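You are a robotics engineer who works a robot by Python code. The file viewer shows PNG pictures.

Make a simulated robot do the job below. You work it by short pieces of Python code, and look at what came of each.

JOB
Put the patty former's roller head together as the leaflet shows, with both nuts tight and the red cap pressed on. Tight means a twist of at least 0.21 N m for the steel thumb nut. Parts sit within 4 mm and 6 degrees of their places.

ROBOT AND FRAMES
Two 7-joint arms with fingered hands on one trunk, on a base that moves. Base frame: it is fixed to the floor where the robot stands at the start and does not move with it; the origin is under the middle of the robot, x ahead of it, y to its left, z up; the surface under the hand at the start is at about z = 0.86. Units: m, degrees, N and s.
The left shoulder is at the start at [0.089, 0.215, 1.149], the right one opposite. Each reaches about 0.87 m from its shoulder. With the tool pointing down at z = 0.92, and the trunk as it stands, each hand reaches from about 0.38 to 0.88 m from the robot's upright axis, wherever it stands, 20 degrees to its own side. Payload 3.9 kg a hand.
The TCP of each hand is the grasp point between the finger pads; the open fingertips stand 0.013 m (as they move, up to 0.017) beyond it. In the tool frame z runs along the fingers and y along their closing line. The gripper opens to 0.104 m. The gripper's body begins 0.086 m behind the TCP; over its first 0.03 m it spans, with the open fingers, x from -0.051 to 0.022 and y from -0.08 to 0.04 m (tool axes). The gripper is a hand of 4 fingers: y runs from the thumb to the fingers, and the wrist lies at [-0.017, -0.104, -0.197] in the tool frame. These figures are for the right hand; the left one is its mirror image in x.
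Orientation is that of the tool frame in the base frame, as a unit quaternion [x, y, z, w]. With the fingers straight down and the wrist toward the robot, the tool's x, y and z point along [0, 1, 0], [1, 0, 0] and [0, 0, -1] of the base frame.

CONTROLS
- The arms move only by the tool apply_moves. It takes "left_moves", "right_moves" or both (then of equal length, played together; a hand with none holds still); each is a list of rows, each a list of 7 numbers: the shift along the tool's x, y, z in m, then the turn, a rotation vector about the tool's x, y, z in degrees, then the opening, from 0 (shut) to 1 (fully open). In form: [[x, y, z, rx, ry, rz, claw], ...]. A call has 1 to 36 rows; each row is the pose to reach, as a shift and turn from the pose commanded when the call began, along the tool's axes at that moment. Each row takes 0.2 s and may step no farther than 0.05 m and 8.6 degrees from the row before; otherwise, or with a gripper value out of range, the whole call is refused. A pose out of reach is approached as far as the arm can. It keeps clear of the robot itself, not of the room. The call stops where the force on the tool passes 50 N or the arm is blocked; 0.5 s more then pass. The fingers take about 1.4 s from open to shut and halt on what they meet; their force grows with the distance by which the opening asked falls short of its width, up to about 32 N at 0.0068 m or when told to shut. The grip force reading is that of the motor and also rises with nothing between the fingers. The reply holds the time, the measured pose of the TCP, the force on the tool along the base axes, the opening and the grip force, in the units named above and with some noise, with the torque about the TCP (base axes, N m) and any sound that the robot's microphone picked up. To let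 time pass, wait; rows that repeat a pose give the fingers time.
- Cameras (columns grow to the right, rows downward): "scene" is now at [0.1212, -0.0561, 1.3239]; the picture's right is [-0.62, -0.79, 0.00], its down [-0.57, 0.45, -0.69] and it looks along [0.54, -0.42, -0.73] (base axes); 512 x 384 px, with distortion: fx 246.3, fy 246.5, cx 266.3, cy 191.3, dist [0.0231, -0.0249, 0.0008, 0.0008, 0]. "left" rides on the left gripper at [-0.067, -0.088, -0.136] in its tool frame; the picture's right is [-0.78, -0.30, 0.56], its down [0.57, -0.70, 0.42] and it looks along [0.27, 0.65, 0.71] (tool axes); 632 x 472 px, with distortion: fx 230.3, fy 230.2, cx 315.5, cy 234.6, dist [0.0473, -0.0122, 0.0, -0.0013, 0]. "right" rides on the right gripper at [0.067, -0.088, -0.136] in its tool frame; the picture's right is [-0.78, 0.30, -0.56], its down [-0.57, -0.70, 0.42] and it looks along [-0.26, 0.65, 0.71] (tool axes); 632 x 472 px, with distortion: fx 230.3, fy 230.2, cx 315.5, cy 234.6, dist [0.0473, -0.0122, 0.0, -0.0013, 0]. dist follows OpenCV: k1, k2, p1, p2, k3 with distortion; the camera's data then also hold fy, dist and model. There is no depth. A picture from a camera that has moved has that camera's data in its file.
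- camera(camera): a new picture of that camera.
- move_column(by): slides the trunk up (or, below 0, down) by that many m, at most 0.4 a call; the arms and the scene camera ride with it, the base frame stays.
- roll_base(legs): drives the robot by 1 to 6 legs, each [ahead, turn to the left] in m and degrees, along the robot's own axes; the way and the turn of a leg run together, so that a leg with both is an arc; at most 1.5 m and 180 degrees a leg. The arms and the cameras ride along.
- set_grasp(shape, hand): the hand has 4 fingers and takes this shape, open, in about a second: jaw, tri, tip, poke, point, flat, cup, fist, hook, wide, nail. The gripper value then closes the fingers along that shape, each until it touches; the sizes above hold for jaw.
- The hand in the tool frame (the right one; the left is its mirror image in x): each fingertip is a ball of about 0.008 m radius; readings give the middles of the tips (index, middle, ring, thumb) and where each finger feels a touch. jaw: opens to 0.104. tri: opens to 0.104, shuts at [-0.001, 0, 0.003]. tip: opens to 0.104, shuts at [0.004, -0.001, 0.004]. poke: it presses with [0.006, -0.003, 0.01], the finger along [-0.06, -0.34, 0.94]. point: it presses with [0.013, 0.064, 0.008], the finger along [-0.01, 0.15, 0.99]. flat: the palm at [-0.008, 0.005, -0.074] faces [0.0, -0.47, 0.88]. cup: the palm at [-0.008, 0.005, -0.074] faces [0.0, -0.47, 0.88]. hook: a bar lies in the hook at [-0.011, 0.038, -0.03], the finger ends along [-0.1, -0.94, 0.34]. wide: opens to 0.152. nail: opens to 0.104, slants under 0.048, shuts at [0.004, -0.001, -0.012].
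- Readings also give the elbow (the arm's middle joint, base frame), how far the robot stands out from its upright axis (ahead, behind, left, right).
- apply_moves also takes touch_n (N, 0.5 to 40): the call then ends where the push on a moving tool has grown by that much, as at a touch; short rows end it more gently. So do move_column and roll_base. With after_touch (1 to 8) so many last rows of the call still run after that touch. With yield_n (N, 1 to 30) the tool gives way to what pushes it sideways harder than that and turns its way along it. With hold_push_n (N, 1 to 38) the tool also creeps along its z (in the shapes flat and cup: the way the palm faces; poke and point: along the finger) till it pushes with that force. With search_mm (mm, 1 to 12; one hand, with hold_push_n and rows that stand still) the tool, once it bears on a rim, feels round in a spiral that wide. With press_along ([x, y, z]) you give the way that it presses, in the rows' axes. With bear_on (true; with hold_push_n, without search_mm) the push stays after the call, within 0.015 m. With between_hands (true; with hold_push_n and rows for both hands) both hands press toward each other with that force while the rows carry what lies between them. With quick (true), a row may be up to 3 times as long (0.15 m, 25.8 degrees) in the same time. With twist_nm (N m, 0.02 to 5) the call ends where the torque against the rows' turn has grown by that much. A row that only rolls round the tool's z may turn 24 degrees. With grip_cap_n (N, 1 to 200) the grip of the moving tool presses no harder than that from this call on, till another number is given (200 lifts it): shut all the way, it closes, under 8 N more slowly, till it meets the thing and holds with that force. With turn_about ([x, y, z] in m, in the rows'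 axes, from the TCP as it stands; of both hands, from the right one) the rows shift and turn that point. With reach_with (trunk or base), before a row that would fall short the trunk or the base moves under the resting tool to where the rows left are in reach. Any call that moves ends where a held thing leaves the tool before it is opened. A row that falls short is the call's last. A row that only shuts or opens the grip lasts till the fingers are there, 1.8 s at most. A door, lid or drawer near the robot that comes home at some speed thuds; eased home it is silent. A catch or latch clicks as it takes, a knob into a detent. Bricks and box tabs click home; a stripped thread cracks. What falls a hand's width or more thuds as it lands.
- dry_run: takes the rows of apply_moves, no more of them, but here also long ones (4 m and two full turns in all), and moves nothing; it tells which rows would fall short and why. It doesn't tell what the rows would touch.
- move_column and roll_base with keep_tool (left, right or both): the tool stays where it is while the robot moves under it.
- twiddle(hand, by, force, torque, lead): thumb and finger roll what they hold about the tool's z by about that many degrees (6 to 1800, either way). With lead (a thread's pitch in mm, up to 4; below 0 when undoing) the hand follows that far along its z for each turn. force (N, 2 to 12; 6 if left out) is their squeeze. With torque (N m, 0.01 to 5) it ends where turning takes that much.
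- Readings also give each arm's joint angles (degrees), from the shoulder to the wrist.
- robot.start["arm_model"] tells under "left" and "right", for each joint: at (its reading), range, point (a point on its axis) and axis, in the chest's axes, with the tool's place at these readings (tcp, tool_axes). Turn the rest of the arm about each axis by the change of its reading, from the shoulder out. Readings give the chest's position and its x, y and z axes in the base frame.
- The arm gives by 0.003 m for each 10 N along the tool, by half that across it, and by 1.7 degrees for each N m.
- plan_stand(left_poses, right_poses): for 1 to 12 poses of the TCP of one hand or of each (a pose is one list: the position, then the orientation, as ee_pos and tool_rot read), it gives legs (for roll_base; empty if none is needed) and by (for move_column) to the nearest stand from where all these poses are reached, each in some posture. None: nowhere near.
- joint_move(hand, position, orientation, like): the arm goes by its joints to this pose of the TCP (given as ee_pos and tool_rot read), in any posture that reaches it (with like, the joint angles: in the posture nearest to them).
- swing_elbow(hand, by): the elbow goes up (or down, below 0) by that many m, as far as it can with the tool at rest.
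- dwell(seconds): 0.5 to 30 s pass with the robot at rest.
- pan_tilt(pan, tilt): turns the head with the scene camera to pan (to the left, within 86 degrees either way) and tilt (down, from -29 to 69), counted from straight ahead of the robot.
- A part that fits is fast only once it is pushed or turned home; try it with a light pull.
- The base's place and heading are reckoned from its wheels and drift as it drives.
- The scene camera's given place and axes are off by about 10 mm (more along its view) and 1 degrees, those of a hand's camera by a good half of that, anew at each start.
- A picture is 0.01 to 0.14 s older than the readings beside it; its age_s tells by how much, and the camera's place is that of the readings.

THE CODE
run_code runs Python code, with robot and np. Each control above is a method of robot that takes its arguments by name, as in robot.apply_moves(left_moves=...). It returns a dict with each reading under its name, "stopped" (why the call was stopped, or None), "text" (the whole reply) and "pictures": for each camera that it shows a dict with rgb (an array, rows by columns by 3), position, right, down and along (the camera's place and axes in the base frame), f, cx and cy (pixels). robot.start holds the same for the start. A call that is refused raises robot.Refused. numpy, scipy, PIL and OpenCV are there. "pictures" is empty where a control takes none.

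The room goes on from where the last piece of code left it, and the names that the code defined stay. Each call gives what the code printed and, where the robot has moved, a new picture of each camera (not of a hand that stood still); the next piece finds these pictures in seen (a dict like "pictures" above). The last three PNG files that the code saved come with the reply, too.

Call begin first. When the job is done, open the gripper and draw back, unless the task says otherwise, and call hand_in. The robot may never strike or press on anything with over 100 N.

Request:
begin()

```text
The code runs in /workdir/runs/start0.
clock: 0.0
left_ee_pos: [0.6169, -0.0989, 1.1456]
left_tool_rot: [0.707, 0.707, 0.0, 0.0]
left_force: [0.3, 0.5, 0.1]
left_torque: [0.03, -0.01, -0.04]
left_gripper_width: 0.1039
left_grasp_force: 0.2
left_shape: jaw
left_fingertips: [[-0.0119, 0.059, 0.003], [0.0114, 0.06, 0.0034], [0.0346, 0.0599, 0.0012], [-0.0001, -0.0601, 0.0014]]
left_joint angles: [110.3, 29.0, -68.7, 59.9, -104.2, 86.1, -125.7]
left_elbow: [0.3546, 0.2142, 1.2651]
right_ee_pos: [0.3418, -0.5008, 1.1398]
right_tool_rot: [0.707, 0.707, -0.001, 0.0]
right_force: [0.2, -0.2, -0.1]
right_torque: [0.0, 0.01, 0.01]
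right_gripper_width: 0.1037
right_grasp_force: 0.1
right_shape: jaw
right_fingertips: [[0.0118, 0.0594, 0.0029], [-0.0108, 0.0599, 0.0037], [-0.0348, 0.0585, -0.0004], [-0.0001, -0.0603, 0.0008]]
right_joint angles: [-7.8, 66.8, 64.7, 124.3, 87.4, -113.3, 13.0]
right_elbow: [0.0577, -0.4983, 1.034]
trunk travel left (down, up): [-0.575, 0.365]
robot x, y, heading: [-0.0013, -0.0019, 0.1]
stands out: [0.694, 0.235, 0.294, 0.562]
chest position: [-0.0002, -0.0002, 1.1229]
chest axes: [[1.0, 0.0, -0.0002], [0.0, 1.0, 0.0002], [0.0002, -0.0002, 1.0]]
head pan, tilt: [-38.2, 46.7]
at 0 s; pictures: scene, right, left
```

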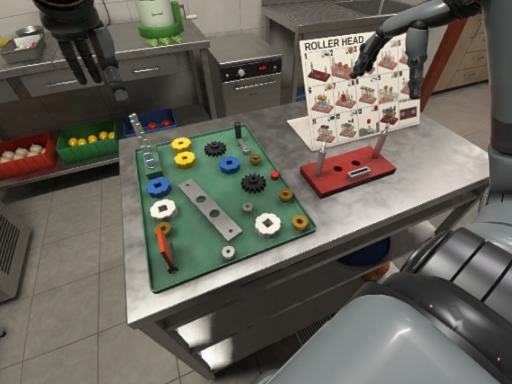

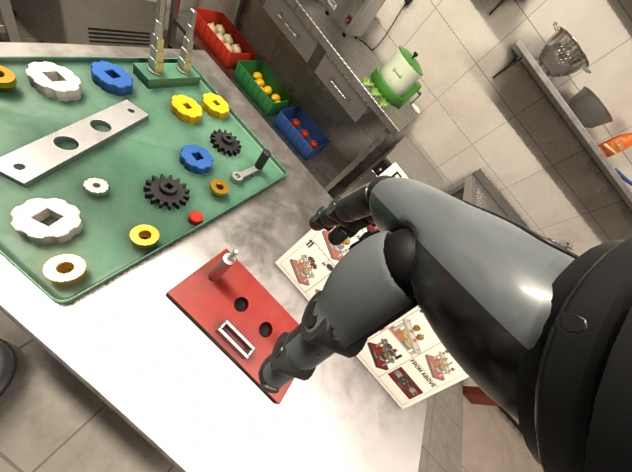

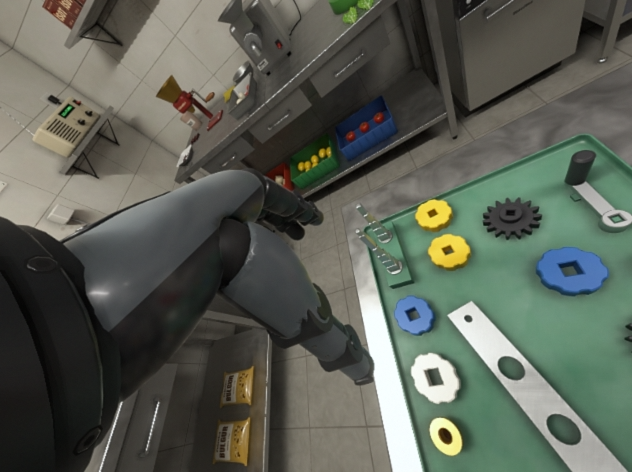

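```python
import cv2, os, json, time
from PIL import Image
from scipy.spatial.transform import Rotation as R
s=robot.start
print(s.keys())
for k,v in s['pictures'].items():
    print(k,{a:(b if a!='rgb' else b.shape) for a,b in v.items()})
print(s['arm_model'])
def save(img,name,scale=1,crop=None):
    if crop is not None:
        x0,y0,x1,y1=crop
        img=img[y0:y1,x0:x1]
    im=cv2.resize(img,None,fx=scale,fy=scale,interpolation=cv2.INTER_CUBIC)
    Image.fromarray(im).save(name)
save(s['pictures']['scene']['rgb'],'a.png',4,(270,20,450,210))
save(s['pictures']['scene']['rgb'],'b.png',4,(110,100,330,300))
print(os.getcwd())
```

```text
dict_keys(['stopped', 'text', 'clock', 'left_ee_pos', 'left_tool_rot', 'left_force', 'left_torque', 'left_gripper_width', 'left_grasp_force', 'left_shape', 'left_fingertips', 'left_joint angles', 'left_elbow', 'right_ee_pos', 'right_tool_rot', 'right_force', 'right_torque', 'right_gripper_width', 'right_grasp_force', 'right_shape', 'right_fingertips', 'right_joint angles', 'right_elbow', 'trunk travel left (down, up)', 'robot x, y, heading', 'stands out', 'chest position', 'chest axes', 'head pan, tilt', 'pictures', 'arm_model'])
scene {'position': array([ 0.1212, -0.0561,  1.3239]), 'right': array([-0.6183, -0.7859,  0.    ]), 'down': array([-0.5724,  0.4504, -0.6853]), 'along': array([ 0.5386, -0.4237, -0.7283]), 'f': 246.3, 'cx': 266.3, 'cy': 191.3, 'fy': 246.5, 'dist': array([ 0.0231, -0.0249,  0.0008,  0.0008,  0.    ]), 'model': 'radial', 'age_s': 0.098, 'rgb': (384, 512, 3)}
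right {'position': array([ 0.2536, -0.4342,  1.274 ]), 'right': array([ 0.2962, -0.7759,  0.5569]), 'down': array([-0.7018, -0.5723, -0.4242]), 'along': array([ 0.6479, -0.2652, -0.714 ]), 'f': 230.3, 'cx': 315.5, 'cy': 234.6, 'fy': 230.2, 'dist': array([ 0.0473, -0.0122,  0.    , -0.0013,  0.    ]), 'model': 'radial', 'age_s': 0.095, 'rgb': (472, 632, 3)}
left {'position': array([ 0.527 , -0.1657,  1.2826]), 'right': array([-0.295 , -0.7759, -0.5575]), 'down': array([-0.7021,  0.5719, -0.4243]), 'along': array([ 0.6482,  0.2663, -0.7135]), 'f': 230.3, 'cx': 315.5, 'cy': 234.6, 'fy': 230.2, 'dist': array([ 0.0473, -0.0122,  0.    , -0.0013,  0.    ]), 'model': 'radial', 'age_s': 0.1, 'rgb': (472, 632, 3)}
{'left': {'at': [110.29, 29.04, -68.67, 59.91, -104.16, 86.11, -125.74], 'range': [[-66.0, 170.0], [-23.0, 147.0], [-147.0, 147.0], [2.0, 144.0], [-164.0, 164.0], [-115.0, 115.0], [-172.0, 172.0]], 'point': [[0.0698, 0.1537, 0.0001], [0.0891, 0.2151, 0.0265], [0.1687, 0.2234, 0.0599], [0.3561, 0.2133, 0.1414], [0.4342, 0.1423, 0.1819], [0.5116, -0.0814, 0.2206], [0.5447, -0.0814, 0.1767]], 'axis': [[0.0, -0.9554, -0.2953], [-0.3469, -0.277, 0.8961], [-0.9179, -0.0959, -0.385], [0.3932, -0.0898, -0.9151], [-0.5062, 0.8097, -0.2969], [0.648, 0.5843, 0.4885], [-0.6021, 0.0002, 0.7985]], 'slides': [False, False, False, False, False, False, False], 'tcp': [0.6161, -0.0982, 0.0241], 'tool_axes': [[-0.0001, 1.0, -0.0003], [1.0, 0.0001, 0.0003], [0.0003, -0.0003, -1.0]]}, 'right': {'at': [-7.76, 66.75, 64.66, 124.34, 87.38, -113.32, 13.05], 'range': [[-66.0, 170.0], [-23.0, 147.0], [-147.0, 147.0], [2.0, 144.0], [-164.0, 164.0], [-115.0, 115.0], [-172.0, 172.0]], 'point': [[0.0698, -0.1533, 0.0001], [0.0671, -0.2228, 0.0003], [0.0595, -0.3023, -0.0334], [0.0572, -0.4992, -0.0892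], [0.1156, -0.5054, 0.0073], [0.2371, -0.5173, 0.2138], [0.2702, -0.5173, 0.1699]], 'axis': [[0.0, -0.9553, 0.2957], [-0.9909, 0.0399, 0.1288], [-0.0875, -0.9171, -0.3889], [-0.8516, -0.1337, 0.5069], [0.4761, 0.2074, 0.8546], [0.1803, -0.9742, 0.136], [0.6019, -0.0001, -0.7986]], 'slides': [False, False, False, False, False, False, False], 'tcp': [0.3415, -0.5006, 0.0172], 'tool_axes': [[0.0, 1.0, -0.0001], [1.0, 0.0, 0.0001], [0.0001, -0.0001, -1.0]]}}
/workdir/runs/start0
at 0 s; pictures: a.png, b.png
```

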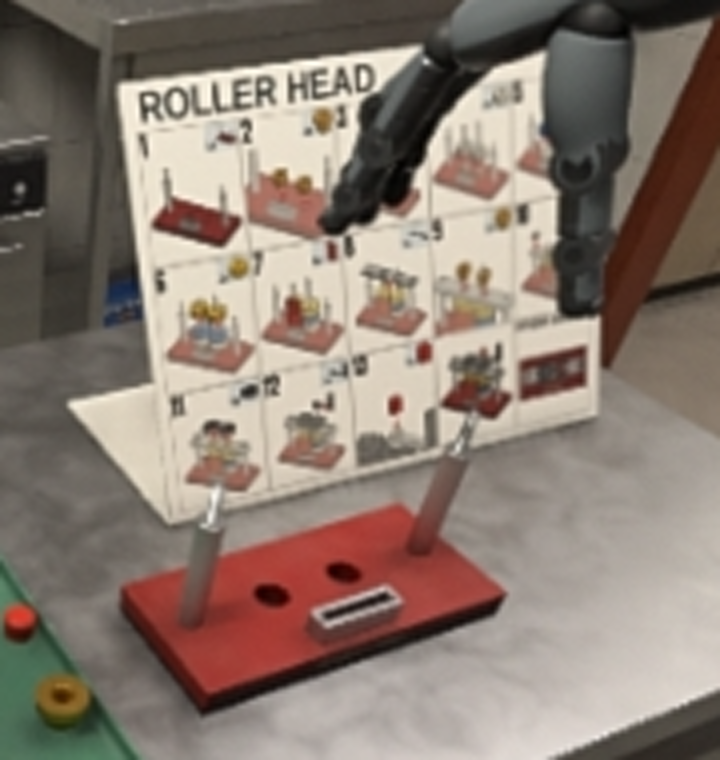

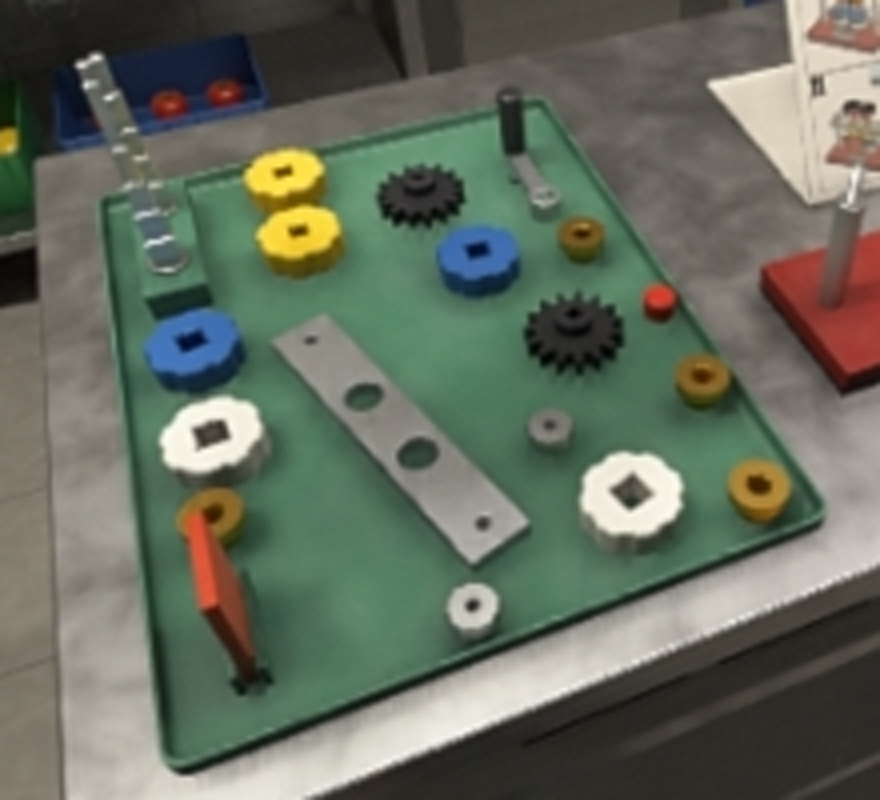

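```python
lib = r'''
import cv2, numpy as np, time
from PIL import Image
from scipy.spatial.transform import Rotation as R, Slerp
np.set_printoptions(precision=4,suppress=True,linewidth=160)
def save(img,name,scale=1,crop=None):
    if crop is not None:
        x0,y0,x1,y1=[int(c) for c in crop]
        img=img[max(y0,0):y1,max(x0,0):x1]
    im=cv2.resize(img,None,fx=scale,fy=scale,interpolation=cv2.INTER_CUBIC) if scale!=1 else img
    Image.fromarray(im).save(name)
def Kd(p):
    return np.array([[p['f'],0,p['cx']],[0,p.get('fy',p['f']),p['cy']],[0,0,1.]]), np.array(p['dist'],float)
def Rc(p):
    return np.array([p['right'],p['down'],p['along']],float).T
def ray(p,u,v):
    K,d=Kd(p)
    xy=cv2.undistortPointsIter(np.array([[[u,v]]],float),K,d,None,None,(cv2.TERM_CRITERIA_COUNT|cv2.TERM_CRITERIA_EPS,50,1e-9))[0,0]
    r=Rc(p)@np.array([xy[0],xy[1],1.])
    return np.array(p['position'],float), r/np.linalg.norm(r)
def onz(p,u,v,z):
    o,r=ray(p,u,v)
    return o+r*(z-o[2])/r[2]
def proj(p,P):
    P=np.atleast_2d(np.array(P,float))
    K,d=Kd(p)
    Q=(P-np.array(p['position']))@Rc(p)
    x=Q[:,0]/Q[:,2]; y=Q[:,1]/Q[:,2]
    r2=x*x+y*y
    k=1+d[0]*r2+d[1]*r2*r2
    xd=x*k+2*d[2]*x*y+d[3]*(r2+2*x*x)
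    yd=y*k+d[2]*(r2+2*y*y)+2*d[3]*x*y
    return np.stack([K[0,0]*xd+K[0,2],K[1,1]*yd+K[1,2]],1)
def tri(obs):
    A=np.zeros((3,3));b=np.zeros(3);rs=[]
    for p,u,v in obs:
        o,r=ray(p,u,v);M=np.eye(3)-np.outer(r,r);A+=M;b+=M@o;rs.append((o,M))
    X=np.linalg.solve(A,b)
    return X,[float(np.linalg.norm(M@(X-o))) for o,M in rs]
def warp(p,O,U,V,w,h):
    # image of plane O+U*i+V*j
    i,j=np.meshgrid(np.arange(w),np.arange(h))
    P=np.array(O)[None,:]+i.reshape(-1,1)*np.array(U)[None,:]+j.reshape(-1,1)*np.array(V)[None,:]
    uv=proj(p,P).astype(np.float32)
    return cv2.remap(p['rgb'],uv[:,0].reshape(h,w),uv[:,1].reshape(h,w),cv2.INTER_CUBIC)
'''
open('/workdir/lib1.py','w').write(lib)
exec(lib)
sc=s['pictures']['scene'];rp=s['pictures']['right'];lp=s['pictures']['left']
for n,(u,v) in dict(tableNL=(127,320),tableFL=(119,140),tableR=(490,173),trayNL=(153,292),trayNR=(316,229),trayFL=(135,150),trayFR=(245,124),baseNL=(321,198),baseNR=(396,172),baseFL=(300,172),leafL=(312,150),leafR=(420,124)).items():
    print(n,onz(sc,u,v,0.86))
print(tri([(sc,275,175),(rp,196,217)]))
print(tri([(sc,268,223),(rp,47,217)]))
print(tri([(sc,229,162),(rp,196,156),(lp,571,269)]))
print(tri([(sc,300,40),(sc,300,40)][:1]+[(rp,403,406)]))
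```

```text
tableNL [0.3736 0.0521 0.86  ]
tableFL [ 0.9333 -0.0947  0.86  ]
tableR [ 0.1363 -0.8564  0.86  ]
trayNL [ 0.3928 -0.0012  0.86  ]
trayNR [ 0.3032 -0.342   0.86  ]
trayFL [ 0.849  -0.1176  0.86  ]
trayFR [ 0.7623 -0.4662  0.86  ]
baseNL [ 0.361  -0.4199  0.86  ]
baseNR [ 0.2996 -0.6545  0.86  ]
baseFL [ 0.4642 -0.4456  0.86  ]
leafL [ 0.5142 -0.5435  0.86  ]
leafR [ 0.3872 -0.9405  0.86  ]
(array([ 0.4746, -0.3638,  0.887 ]), [0.001084781583085532, 0.0010847815830853508])
(array([ 0.3602, -0.2492,  0.8993]), [0.0006498013239241542, 0.0006498013239242238])
(array([ 0.5865, -0.2952,  0.8942]), [0.0010758807832381369, 0.007929117782526722, 0.008607602942247555])
(array([ 0.2586, -0.2774,  1.3106]), [0.07984599945575266, 0.0798459994557526])
at 0 s; pictures: none, as the robot has not moved
```

```python
save(rp['rgb'],'a.png',3,(150,140,480,420))
print(tri([(sc,311.5,150.5),(rp,276,262)]))
print(tri([(sc,420,124),(rp,403,407)]))
print(tri([(sc,299.5,40.5),(rp,394,162)]))
for i in range(4):
    r=robot.camera(camera='right')
    print({k:r[k] for k in r if k in('clock','right_ee_pos','right_tool_rot','right_force','left_ee_pos')}, r.keys() if i==0 else '')
    print(r['pictures']['right']['position'],r['pictures']['right']['along'])
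```

```text
(array([ 0.4985, -0.5274,  0.8718]), [0.003984219094493677, 0.003984219094493683])
(array([ 0.3728, -0.8987,  0.8825]), [0.0018334919469597808, 0.0018334919469597704])
(array([ 0.6363, -0.5716,  1.1218]), [0.002995583503672067, 0.0029955835036717345])
{} dict_keys(['stopped', 'text', 'taken', 'pictures'])
[ 0.2536 -0.4342  1.274 ] [ 0.6479 -0.2652 -0.714 ]
{} 
[ 0.2536 -0.4342  1.274 ] [ 0.6479 -0.2652 -0.714 ]
{} 
[ 0.2536 -0.4342  1.274 ] [ 0.6479 -0.2652 -0.714 ]
{} 
[ 0.2536 -0.4342  1.274 ] [ 0.6479 -0.2652 -0.714 ]
at 0 s; pictures: a.png
```

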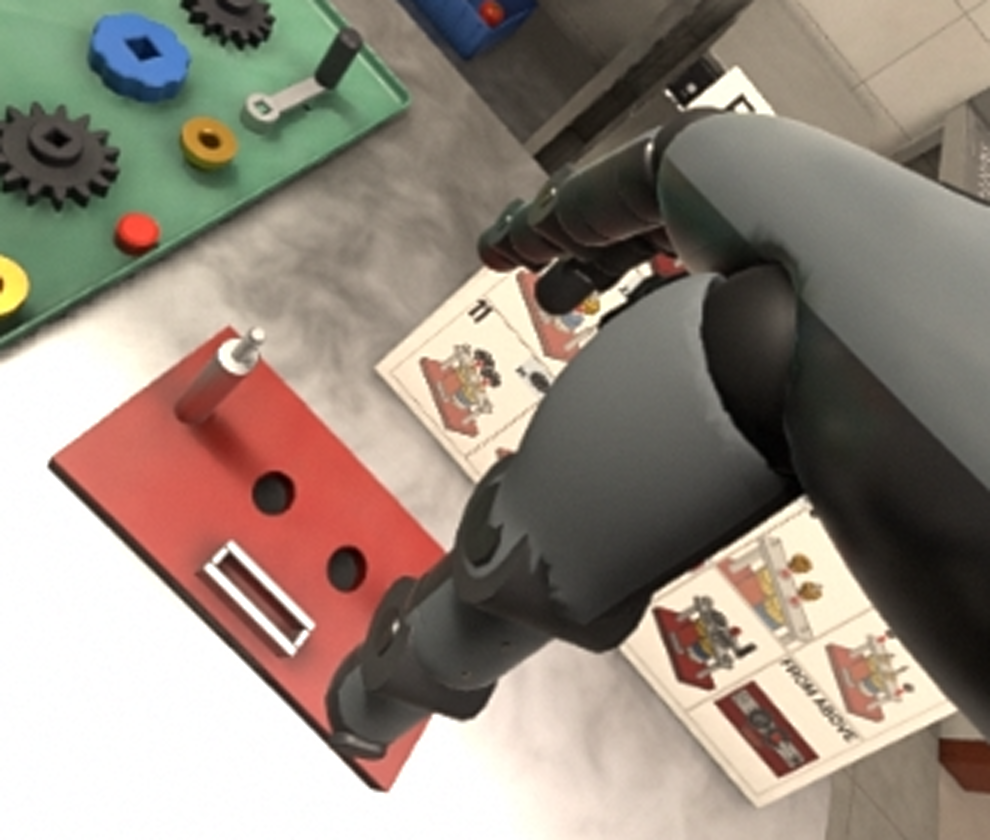

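```python
lib2 = r'''
class St: pass
if 'S' not in globals():
    S=St(); S.last=robot.start; S.cmd={}; S.claw={'left':1.0,'right':1.0}; S.pics={}
    for h in ('left','right'):
        S.cmd[h]=(np.array(S.last[h+'_ee_pos'],float),R.from_quat(S.last[h+'_tool_rot']))
R0=R.from_matrix(np.array([[0,1,0],[1,0,0],[0,0,-1.]]).T)
def down(yaw):  # tool pointing down; tool y (thumb->fingers) at heading yaw
    return R.from_euler('z',yaw,degrees=True)*R0
def yaw_of(r):
    y=r.apply([0,1,0]); return float(np.degrees(np.arctan2(y[1],y[0])))
def meas(h,r=None):
    r=r or S.last
    return np.array(r[h+'_ee_pos'],float),R.from_quat(r[h+'_tool_rot'])
def sync(h): S.cmd[h]=meas(h)
def rep(h,r=None):
    r=r or S.last
    p,q=meas(h,r)
    print(h,'t=%.1f'%r['clock'],'pos',p,'yaw %.1f'%yaw_of(q),'z',np.round(q.apply([0,0,1]),3),'F',r[h+'_force'],'T',r[h+'_torque'],'w',r[h+'_gripper_width'],'g',r[h+'_grasp_force'],'stop:',r['stopped'])
def upd(r):
    if 'clock' in r: S.last=r
    for k,v in r.get('pictures',{}).items(): S.pics[k]=v
    return r
def row_for(h,p,q,claw,base=None):
    p0,q0=base or S.cmd[h]
    return list(map(float,q0.inv().apply(np.array(p)-p0)))+list(map(float,np.degrees((q0.inv()*q).as_rotvec())))+[float(claw)]
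def interp(p0,q0,p1,q1,step=0.035,astep=7.,nmin=1,ease=False):
    ang=np.degrees((q0.inv()*q1).magnitude())
    n=max(nmin,int(np.ceil(np.linalg.norm(p1-p0)/step-1e-9)),int(np.ceil(ang/astep-1e-9)))
    rv=(q0.inv()*q1).as_rotvec()
    ts=np.arange(1,n+1)/n
    if ease and n>1:
        ts=np.concatenate([[0.4/n],(np.arange(1,n)+0.0)/n,[1-0.35/n,1]])
    return [(p0+(p1-p0)*t,q0*R.from_rotvec(rv*t)) for t in ts]
def play(h,poses,claws=None,quiet=False,**kw):
    if claws is None: claws=[S.claw[h]]*len(poses)
    r=None
    for i in range(0,len(poses),36):
        ch=poses[i:i+36]; cl=claws[i:i+36]
        rows=[row_for(h,p,q,c) for (p,q),c in zip(ch,cl)]
        r=upd(robot.apply_moves(**{h+'_moves':rows},**kw))
        S.claw[h]=cl[-1]
        if r['stopped'] or any(k in kw for k in('hold_push_n','yield_n')):
            sync(h)
            if r['stopped']: break
        else:
            S.cmd[h]=(np.array(ch[-1][0],float),ch[-1][1])
            pm,qm=meas(h)
            if np.linalg.norm(pm-ch[-1][0])>0.008 or np.degrees((qm.inv()*ch[-1][1]).magnitude())>3:
                print('!! off target',pm-ch[-1][0],np.degrees((qm.inv()*ch[-1][1]).magnitude()));print(r['text'][-400:]); sync(h); break
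    if not quiet: rep(h)
    return r
def goto(h,p=None,q=None,claw=None,step=0.035,astep=7.,hold=0,ease=True,quiet=False,**kw):
    p0,q0=S.cmd[h]
    p=p0 if p is None else np.array(p,float); q=q0 if q is None else q
    poses=interp(p0,q0,p,q,step,astep,ease=ease)+[(p,q)]*hold
    c=S.claw[h] if claw is None else claw
    return play(h,poses,[c]*len(poses),quiet=quiet,**kw)
def by(h,d,**kw):
    return goto(h,S.cmd[h][0]+np.array(d,float),**kw)
def dry(h,*pq):
    rows=[row_for(h,p,q,S.claw[h]) for p,q in pq]
    r=robot.dry_run(**{h+'_moves':rows}); return r['text']
def cam(name):
    r=robot.camera(camera=name); p=r['pictures'][name]; S.pics[name]=p; return p
def camavg(name,n=4):
    ps=[cam(name) for i in range(n)]
    p=dict(ps[-1]); p['rgb']=np.mean([q['rgb'].astype(np.float32) for q in ps],0).round().astype(np.uint8)
    S.pics[name]=p
    return p
'''
open('/workdir/lib2.py','w').write(lib2)
exec(lib2)
BL=np.array([0.4985,-0.5274,0.874]);BR=np.array([0.3728,-0.8987,0.878]);TL=np.array([0.6363,-0.5716,1.1218])
lu=(BR-BL)/np.linalg.norm(BR-BL); lv=(TL-BL); lv-=lu*(lv@lu); lv/=np.linalg.norm(lv); ln=np.cross(lu,lv); print(lu,lv,ln)
# camera in tool frame
for h in('right','left'):
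    p,q=meas(h); pp=s['pictures'][h]
    print(h,q.inv().apply(pp['position']-p),q.inv().as_matrix()@Rc(pp))
a=cam('right')['rgb'].astype(float);b=cam('right')['rgb'].astype(float);print('noise',np.std(a-b))
q=down(-60)
for P in ([0.40,-0.62,1.10],[0.35,-0.75,1.10]):
    print(dry('right',(np.array(P),q)))
```

```text
[-0.3206 -0.9471  0.0102] [ 0.4804 -0.1533  0.8635] [-0.8163  0.2818  0.5042]
right [ 0.0664 -0.0884 -0.1342] [[-0.7767 -0.5717 -0.2642]
 [ 0.2954 -0.7012  0.6489]
 [-0.5562  0.426   0.7135]]
left [-0.0668 -0.0899 -0.137 ] [[-0.7759  0.5719  0.2663]
 [-0.295  -0.7021  0.6482]
 [ 0.5575  0.4243  0.7135]]
noise 1.410102191373802
every row is in reach
right fingertips at the last pose, as now bent (base frame): [[0.44, -0.665, 1.096], [0.42, -0.677, 1.095], [0.399, -0.688, 1.099], [0.37, -0.568, 1.098]]
every row is in reach
right fingertips at the last pose, as now bent (base frame): [[0.39, -0.795, 1.096], [0.37, -0.807, 1.095], [0.349, -0.818, 1.099], [0.32, -0.698, 1.098]]
at 0 s; pictures: scene
```

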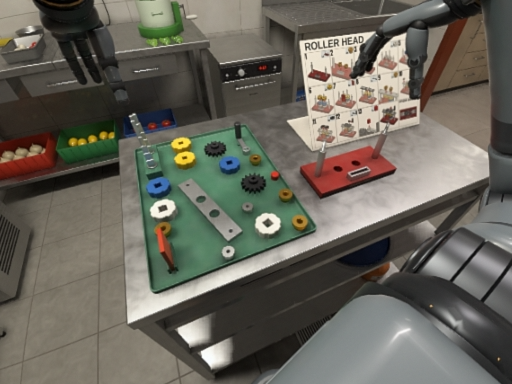

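```python
CAMR=np.array([0.067,-0.088,-0.136])
HAND=np.array([[x,y,z] for x in(-0.051,0.025) for (y,z) in((0.02,0.012),(-0.02,0.012),(0.05,-0.04),(-0.06,-0.04),(0.045,-0.1),(-0.08,-0.1))]+[[0.095,-0.07,-0.136],[0.095,-0.11,-0.136],[0.04,-0.05,-0.2]])
def leafpose(a,b,d,q,pix=(160,140)):
    T=BL+lu*a+lv*b
    rc=np.array([[-0.7767,-0.5717,-0.2642],[0.2954,-0.7012,0.6489],[-0.5562,0.426,0.7135]])
    dr=q.apply(rc@np.array([(pix[0]-315.5)/230,(pix[1]-234.6)/230,1]))
    C=T+dr*(d/(dr@ln))
    p=C-q.apply(CAMR)
    W=p+q.apply(HAND)
    return p,((W-BL)@ln).min(),W[:,2].min()
q=down(-62)
for a in(0.06,0.14,0.22,0.3):
  for b in(0.22,0.13,0.05):
    print(a,b,leafpose(a,b,0.16,q))
p,c,zm=leafpose(0.07,0.2,0.17,q)
print(dry('right',(p,q)))
goto('right',p,q,claw=0.0)
def leafview(p,name,sc=4000,a0=-0.01,a1=0.4,b0=-0.01,b1=0.3):
    im=warp(p,BL+lu*a0+lv*b1,lu/sc,-lv/sc,int((a1-a0)*sc),int((b1-b0)*sc)); Image.fromarray(im).save(name)
leafview(camavg('right'),'a.png')
```

```text
0.06 0.22 (array([ 0.4642, -0.6722,  1.0486]), np.float64(0.04183254971486772), np.float64(1.0365853431358003))
0.06 0.13 (array([ 0.4209, -0.6584,  0.9709]), np.float64(0.04183254971486772), np.float64(0.9588684401399089))
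0.06 0.05 (array([ 0.3825, -0.6461,  0.9018]), np.float64(0.041832549714867745), np.float64(0.8897867485880054))
0.14 0.22 (array([ 0.4385, -0.748 ,  1.0494]), np.float64(0.041832549714867794), np.float64(1.0374016266923904))
0.14 0.13 (array([ 0.3953, -0.7342,  0.9717]), np.float64(0.041832549714867766), np.float64(0.959684723696499))
0.14 0.05 (array([ 0.3569, -0.7219,  0.9026]), np.float64(0.0418325497148678), np.float64(0.8906030321445956))
0.22 0.22 (array([ 0.4129, -0.8238,  1.0502]), np.float64(0.04183254971486786), np.float64(1.0382179102489806))
0.22 0.13 (array([ 0.3696, -0.81  ,  0.9725]), np.float64(0.04183254971486774), np.float64(0.960501007253089))
0.22 0.05 (array([ 0.3312, -0.7977,  0.9034]), np.float64(0.04183254971486779), np.float64(0.8914193157011857))
0.3 0.22 (array([ 0.3872, -0.8995,  1.051 ]), np.float64(0.041832549714867634), np.float64(1.0390341938055703))
0.3 0.13 (array([ 0.344 , -0.8857,  0.9733]), np.float64(0.04183254971486773), np.float64(0.9613172908096791))
0.3 0.05 (array([ 0.3056, -0.8735,  0.9042]), np.float64(0.041832549714867766), np.float64(0.8922355992577756))
every row is in reach
right fingertips at the last pose, as now bent (base frame): [[0.483, -0.721, 1.035], [0.463, -0.733, 1.034], [0.442, -0.743, 1.038], [0.417, -0.622, 1.037]]
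right t=2.7 pos [ 0.4453 -0.6757  1.0374] yaw -61.9 z [-0.     0.002 -1.   ] F [0.2, -1.1, -0.6] T [-0.01, 0.03, -0.01] w 0.0272 g 0.0 stop: None
at 3 s; pictures: scene, right, a.png
```

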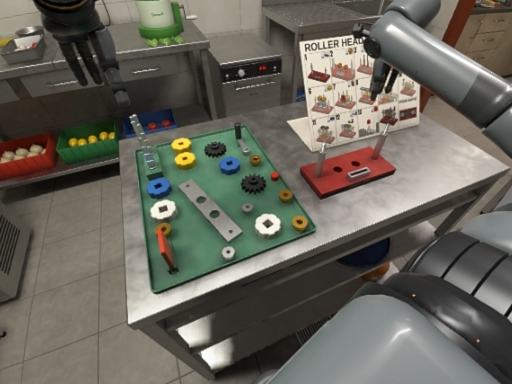

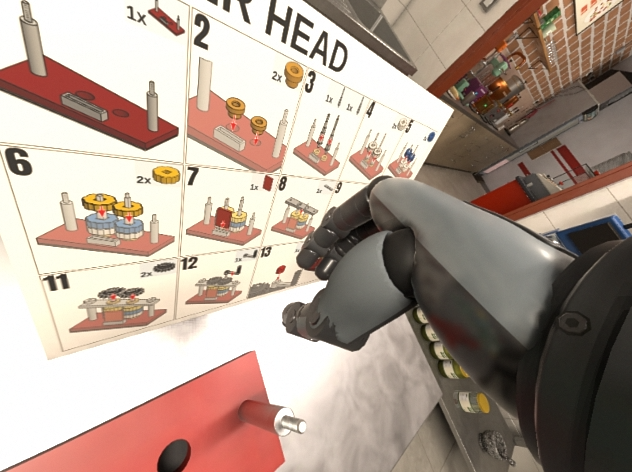

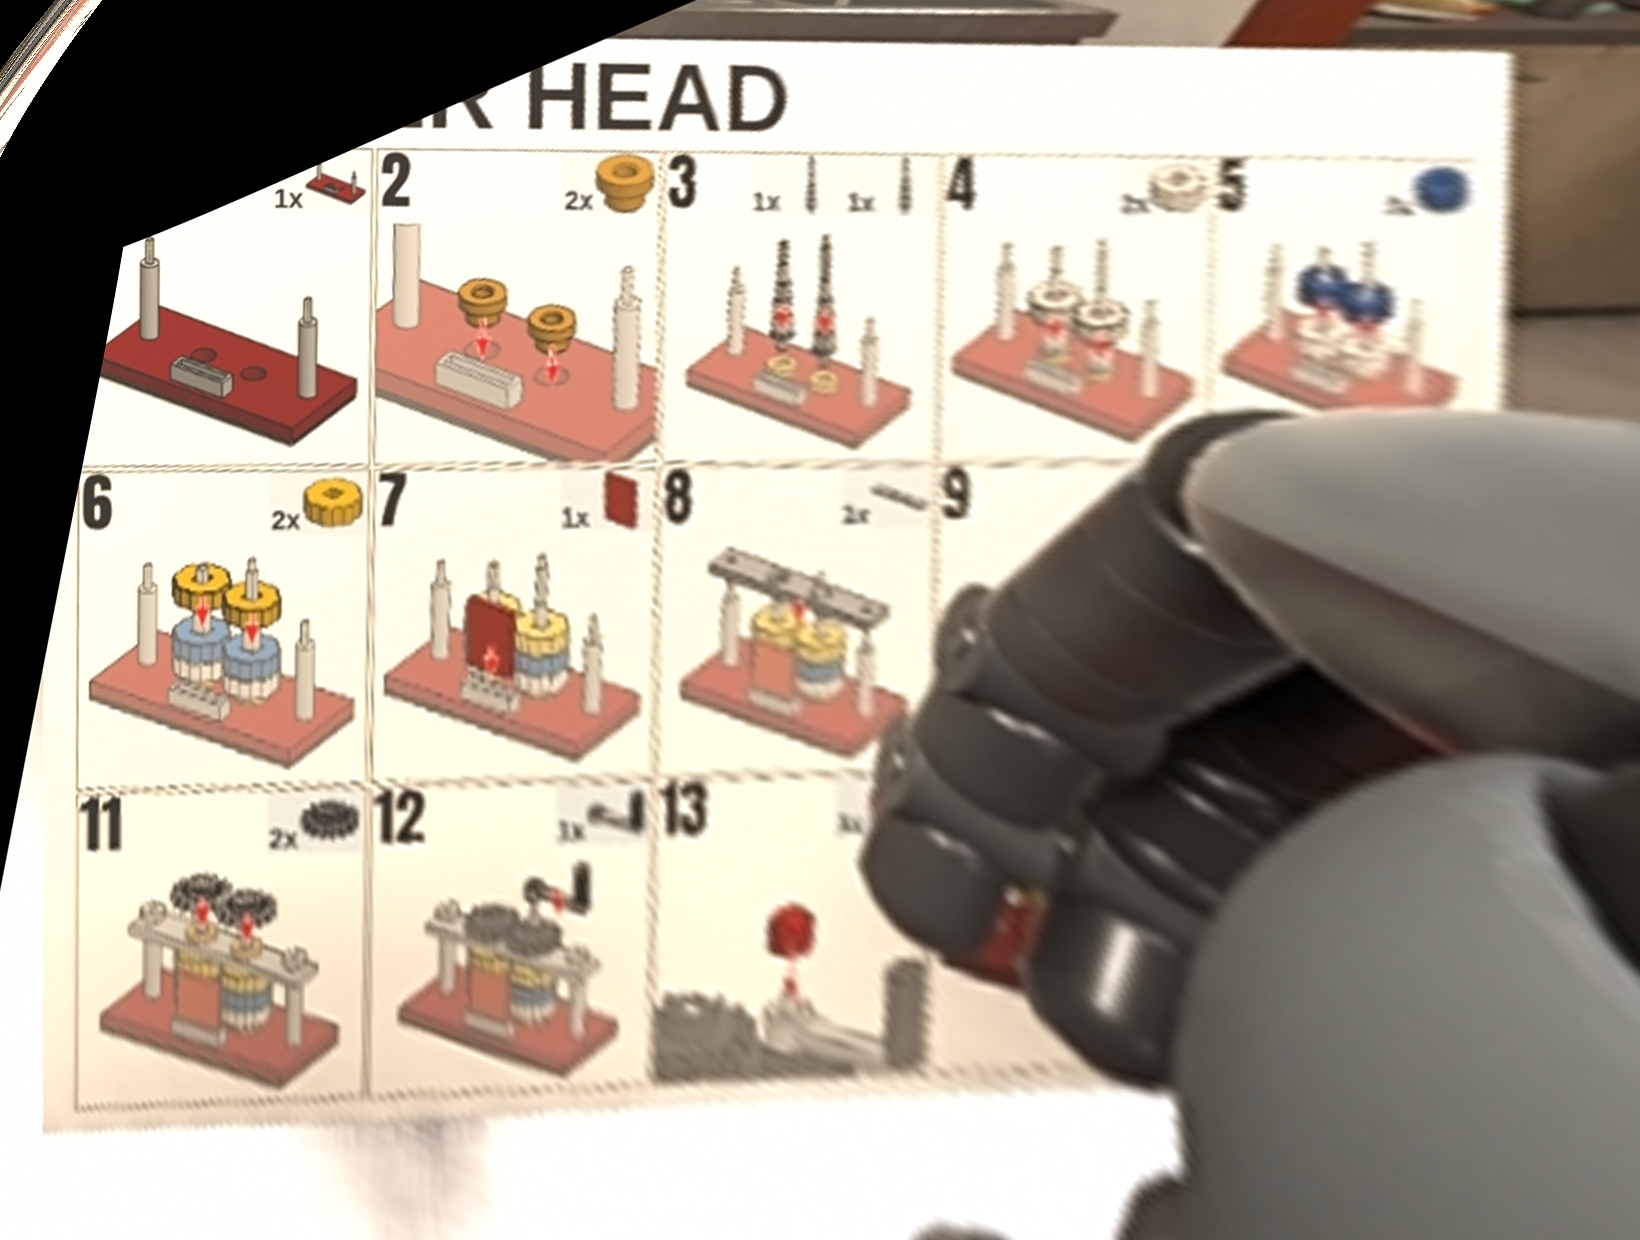

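```python
LP=[S.pics['right']]
p,c,zm=leafpose(0.22,0.19,0.17,q)
goto('right',p,q,touch_n=None) if False else goto('right',p,q)
LP.append(camavg('right')); leafview(LP[-1],'a.png',5000,0.14,0.4,0,0.28)
p,c,zm=leafpose(0.31,0.18,0.17,q)
print(dry('right',(p,q)))
goto('right',p,q)
LP.append(camavg('right')); leafview(LP[-1],'b.png',5000,0.21,0.41,0,0.28)
```

```text
right t=5.3 pos [ 0.3938 -0.8178  1.0322] yaw -61.8 z [-0.001  0.004 -1.   ] F [-0.6, 0.3, 0.2] T [0.01, -0.01, 0.01] w 0.0 g 31.9 stop: None
every row is in reach
right fingertips at the last pose, as now bent (base frame): [[0.366, -0.899, 1.019], [0.35, -0.907, 1.02], [0.334, -0.917, 1.023], [0.356, -0.898, 1.022]]
right t=8.6 pos [ 0.358  -0.9007  1.0217] yaw -61.8 z [ 0.     0.006 -1.   ] F [-1.1, -0.1, -1.0] T [-0.01, 0.01, -0.04] w 0.0 g 32.0 stop: None
at 9 s; pictures: scene, right, a.png, b.png
```

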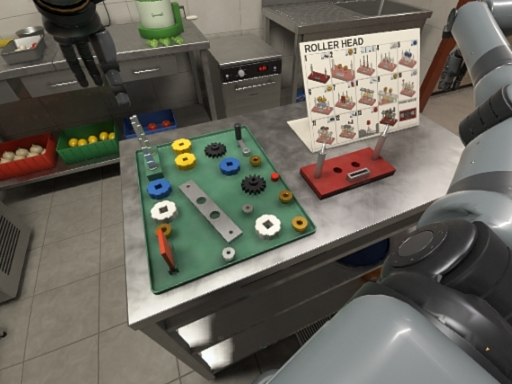

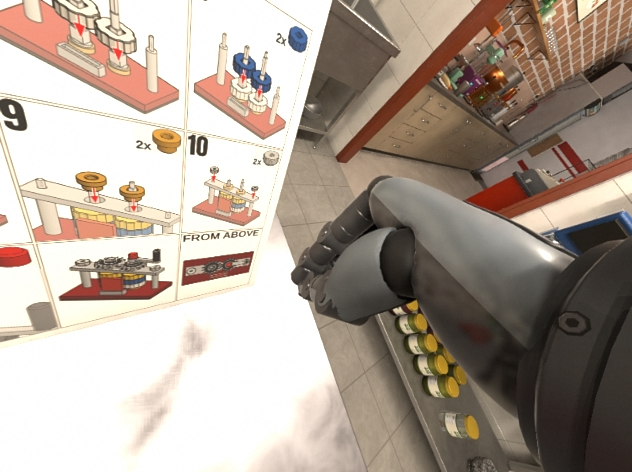

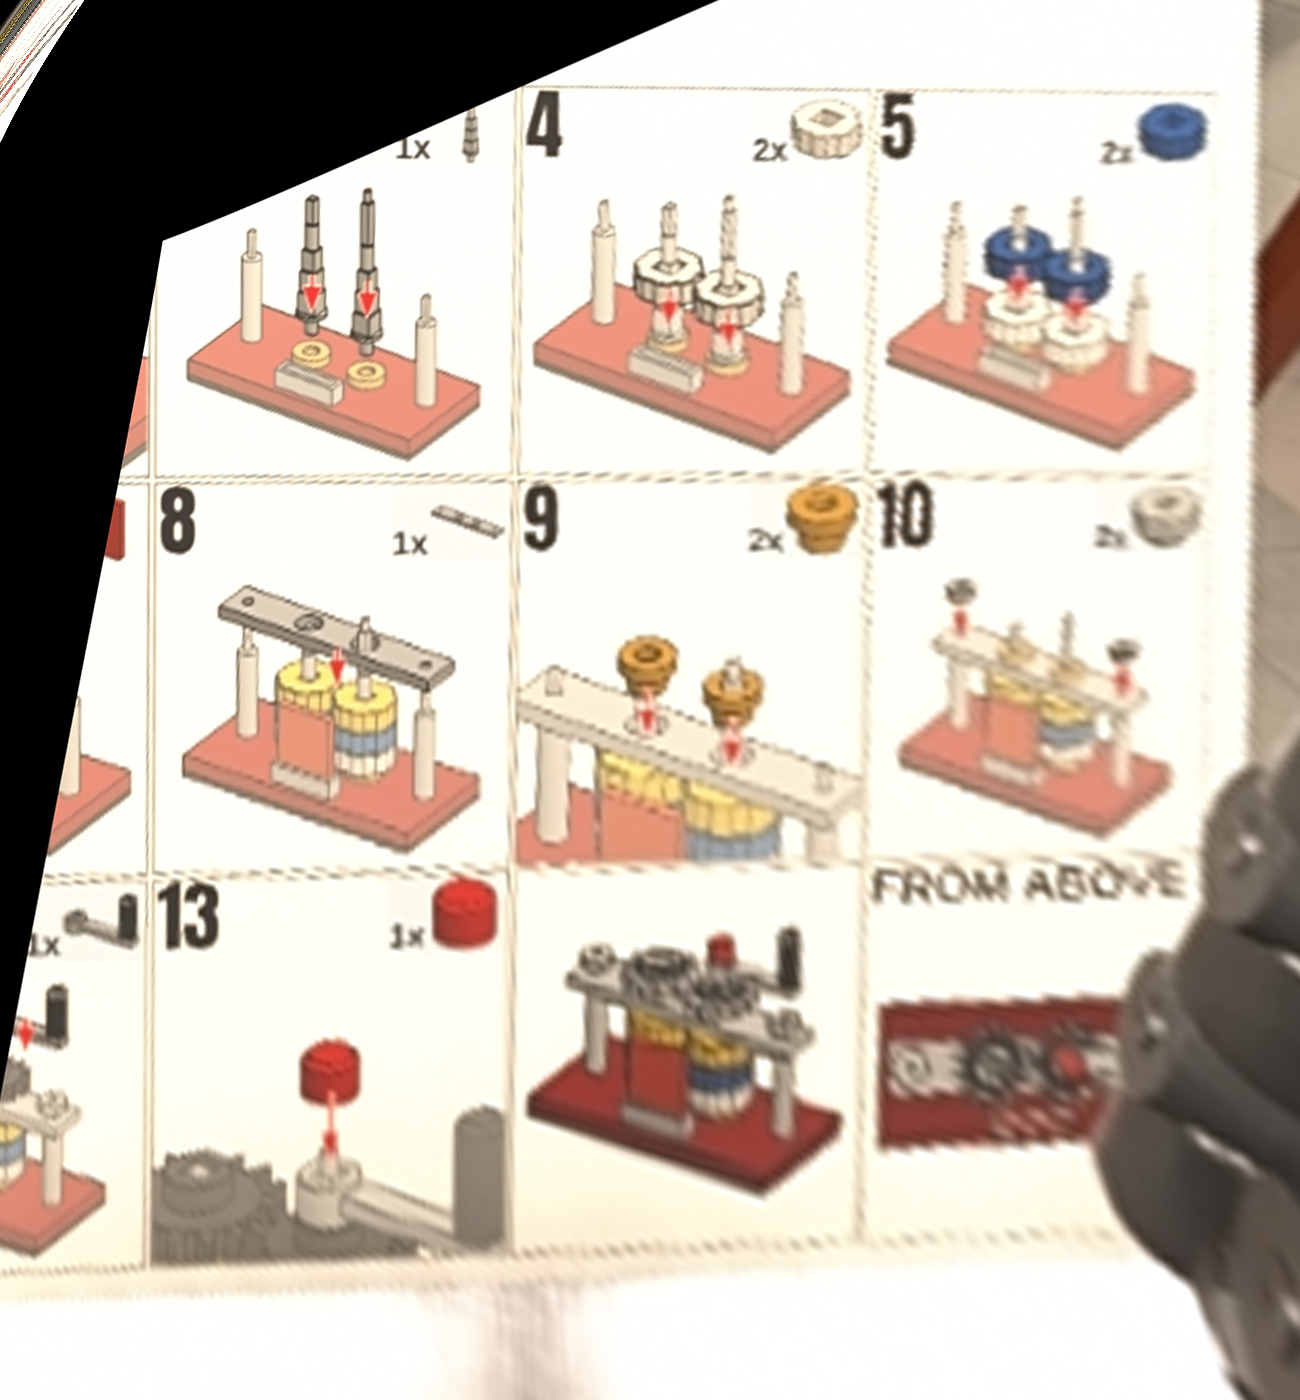

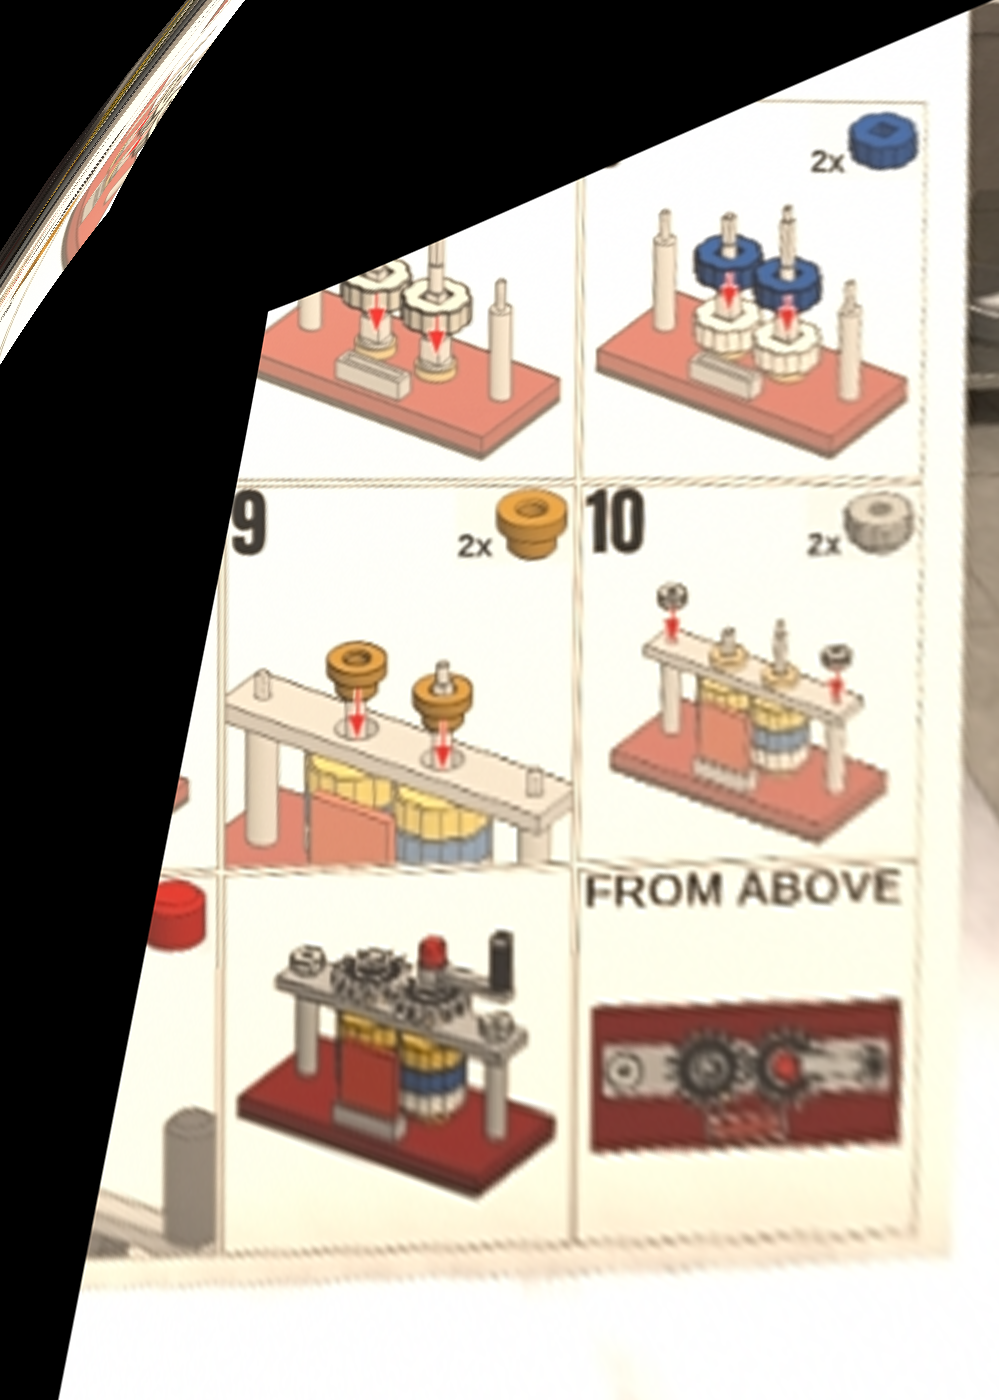

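```python
p,c,zm=leafpose(0.34,0.085,0.165,q); print(p,c,zm)
print(dry('right',(p,q)))
goto('right',p,q)
LP.append(camavg('right')); leafview(LP[-1],'a.png',7000,0.22,0.40,0,0.18)
p,c,zm=leafpose(0.27,0.085,0.165,q); print(p,c,zm)
goto('right',p,q)
LP.append(camavg('right')); leafview(LP[-1],'b.png',7000,0.14,0.32,0,0.18)
```

```text
[ 0.3063 -0.915   0.9386] 0.046832549714867805 0.9266169335494229
every row is in reach
right fingertips at the last pose, as now bent (base frame): [[0.314, -0.914, 0.933], [0.298, -0.922, 0.934], [0.282, -0.932, 0.937], [0.304, -0.914, 0.936]]
right t=12.3 pos [ 0.3054 -0.916   0.9377] yaw -61.8 z [-0.001  0.004 -1.   ] F [-0.7, 0.0, -0.6] T [-0.01, -0.02, -0.02] w 0.0 g 31.8 stop: None
[ 0.3288 -0.8487  0.9379] 0.04683254971486776 0.9259026854374065
right t=14.8 pos [ 0.3309 -0.847   0.9361] yaw -61.8 z [ 0.001  0.002 -1.   ] F [0.5, -0.6, -1.1] T [0.01, 0.0, -0.01] w 0.0 g 32.4 stop: None
at 15 s; pictures: scene, right, a.png, b.png
```

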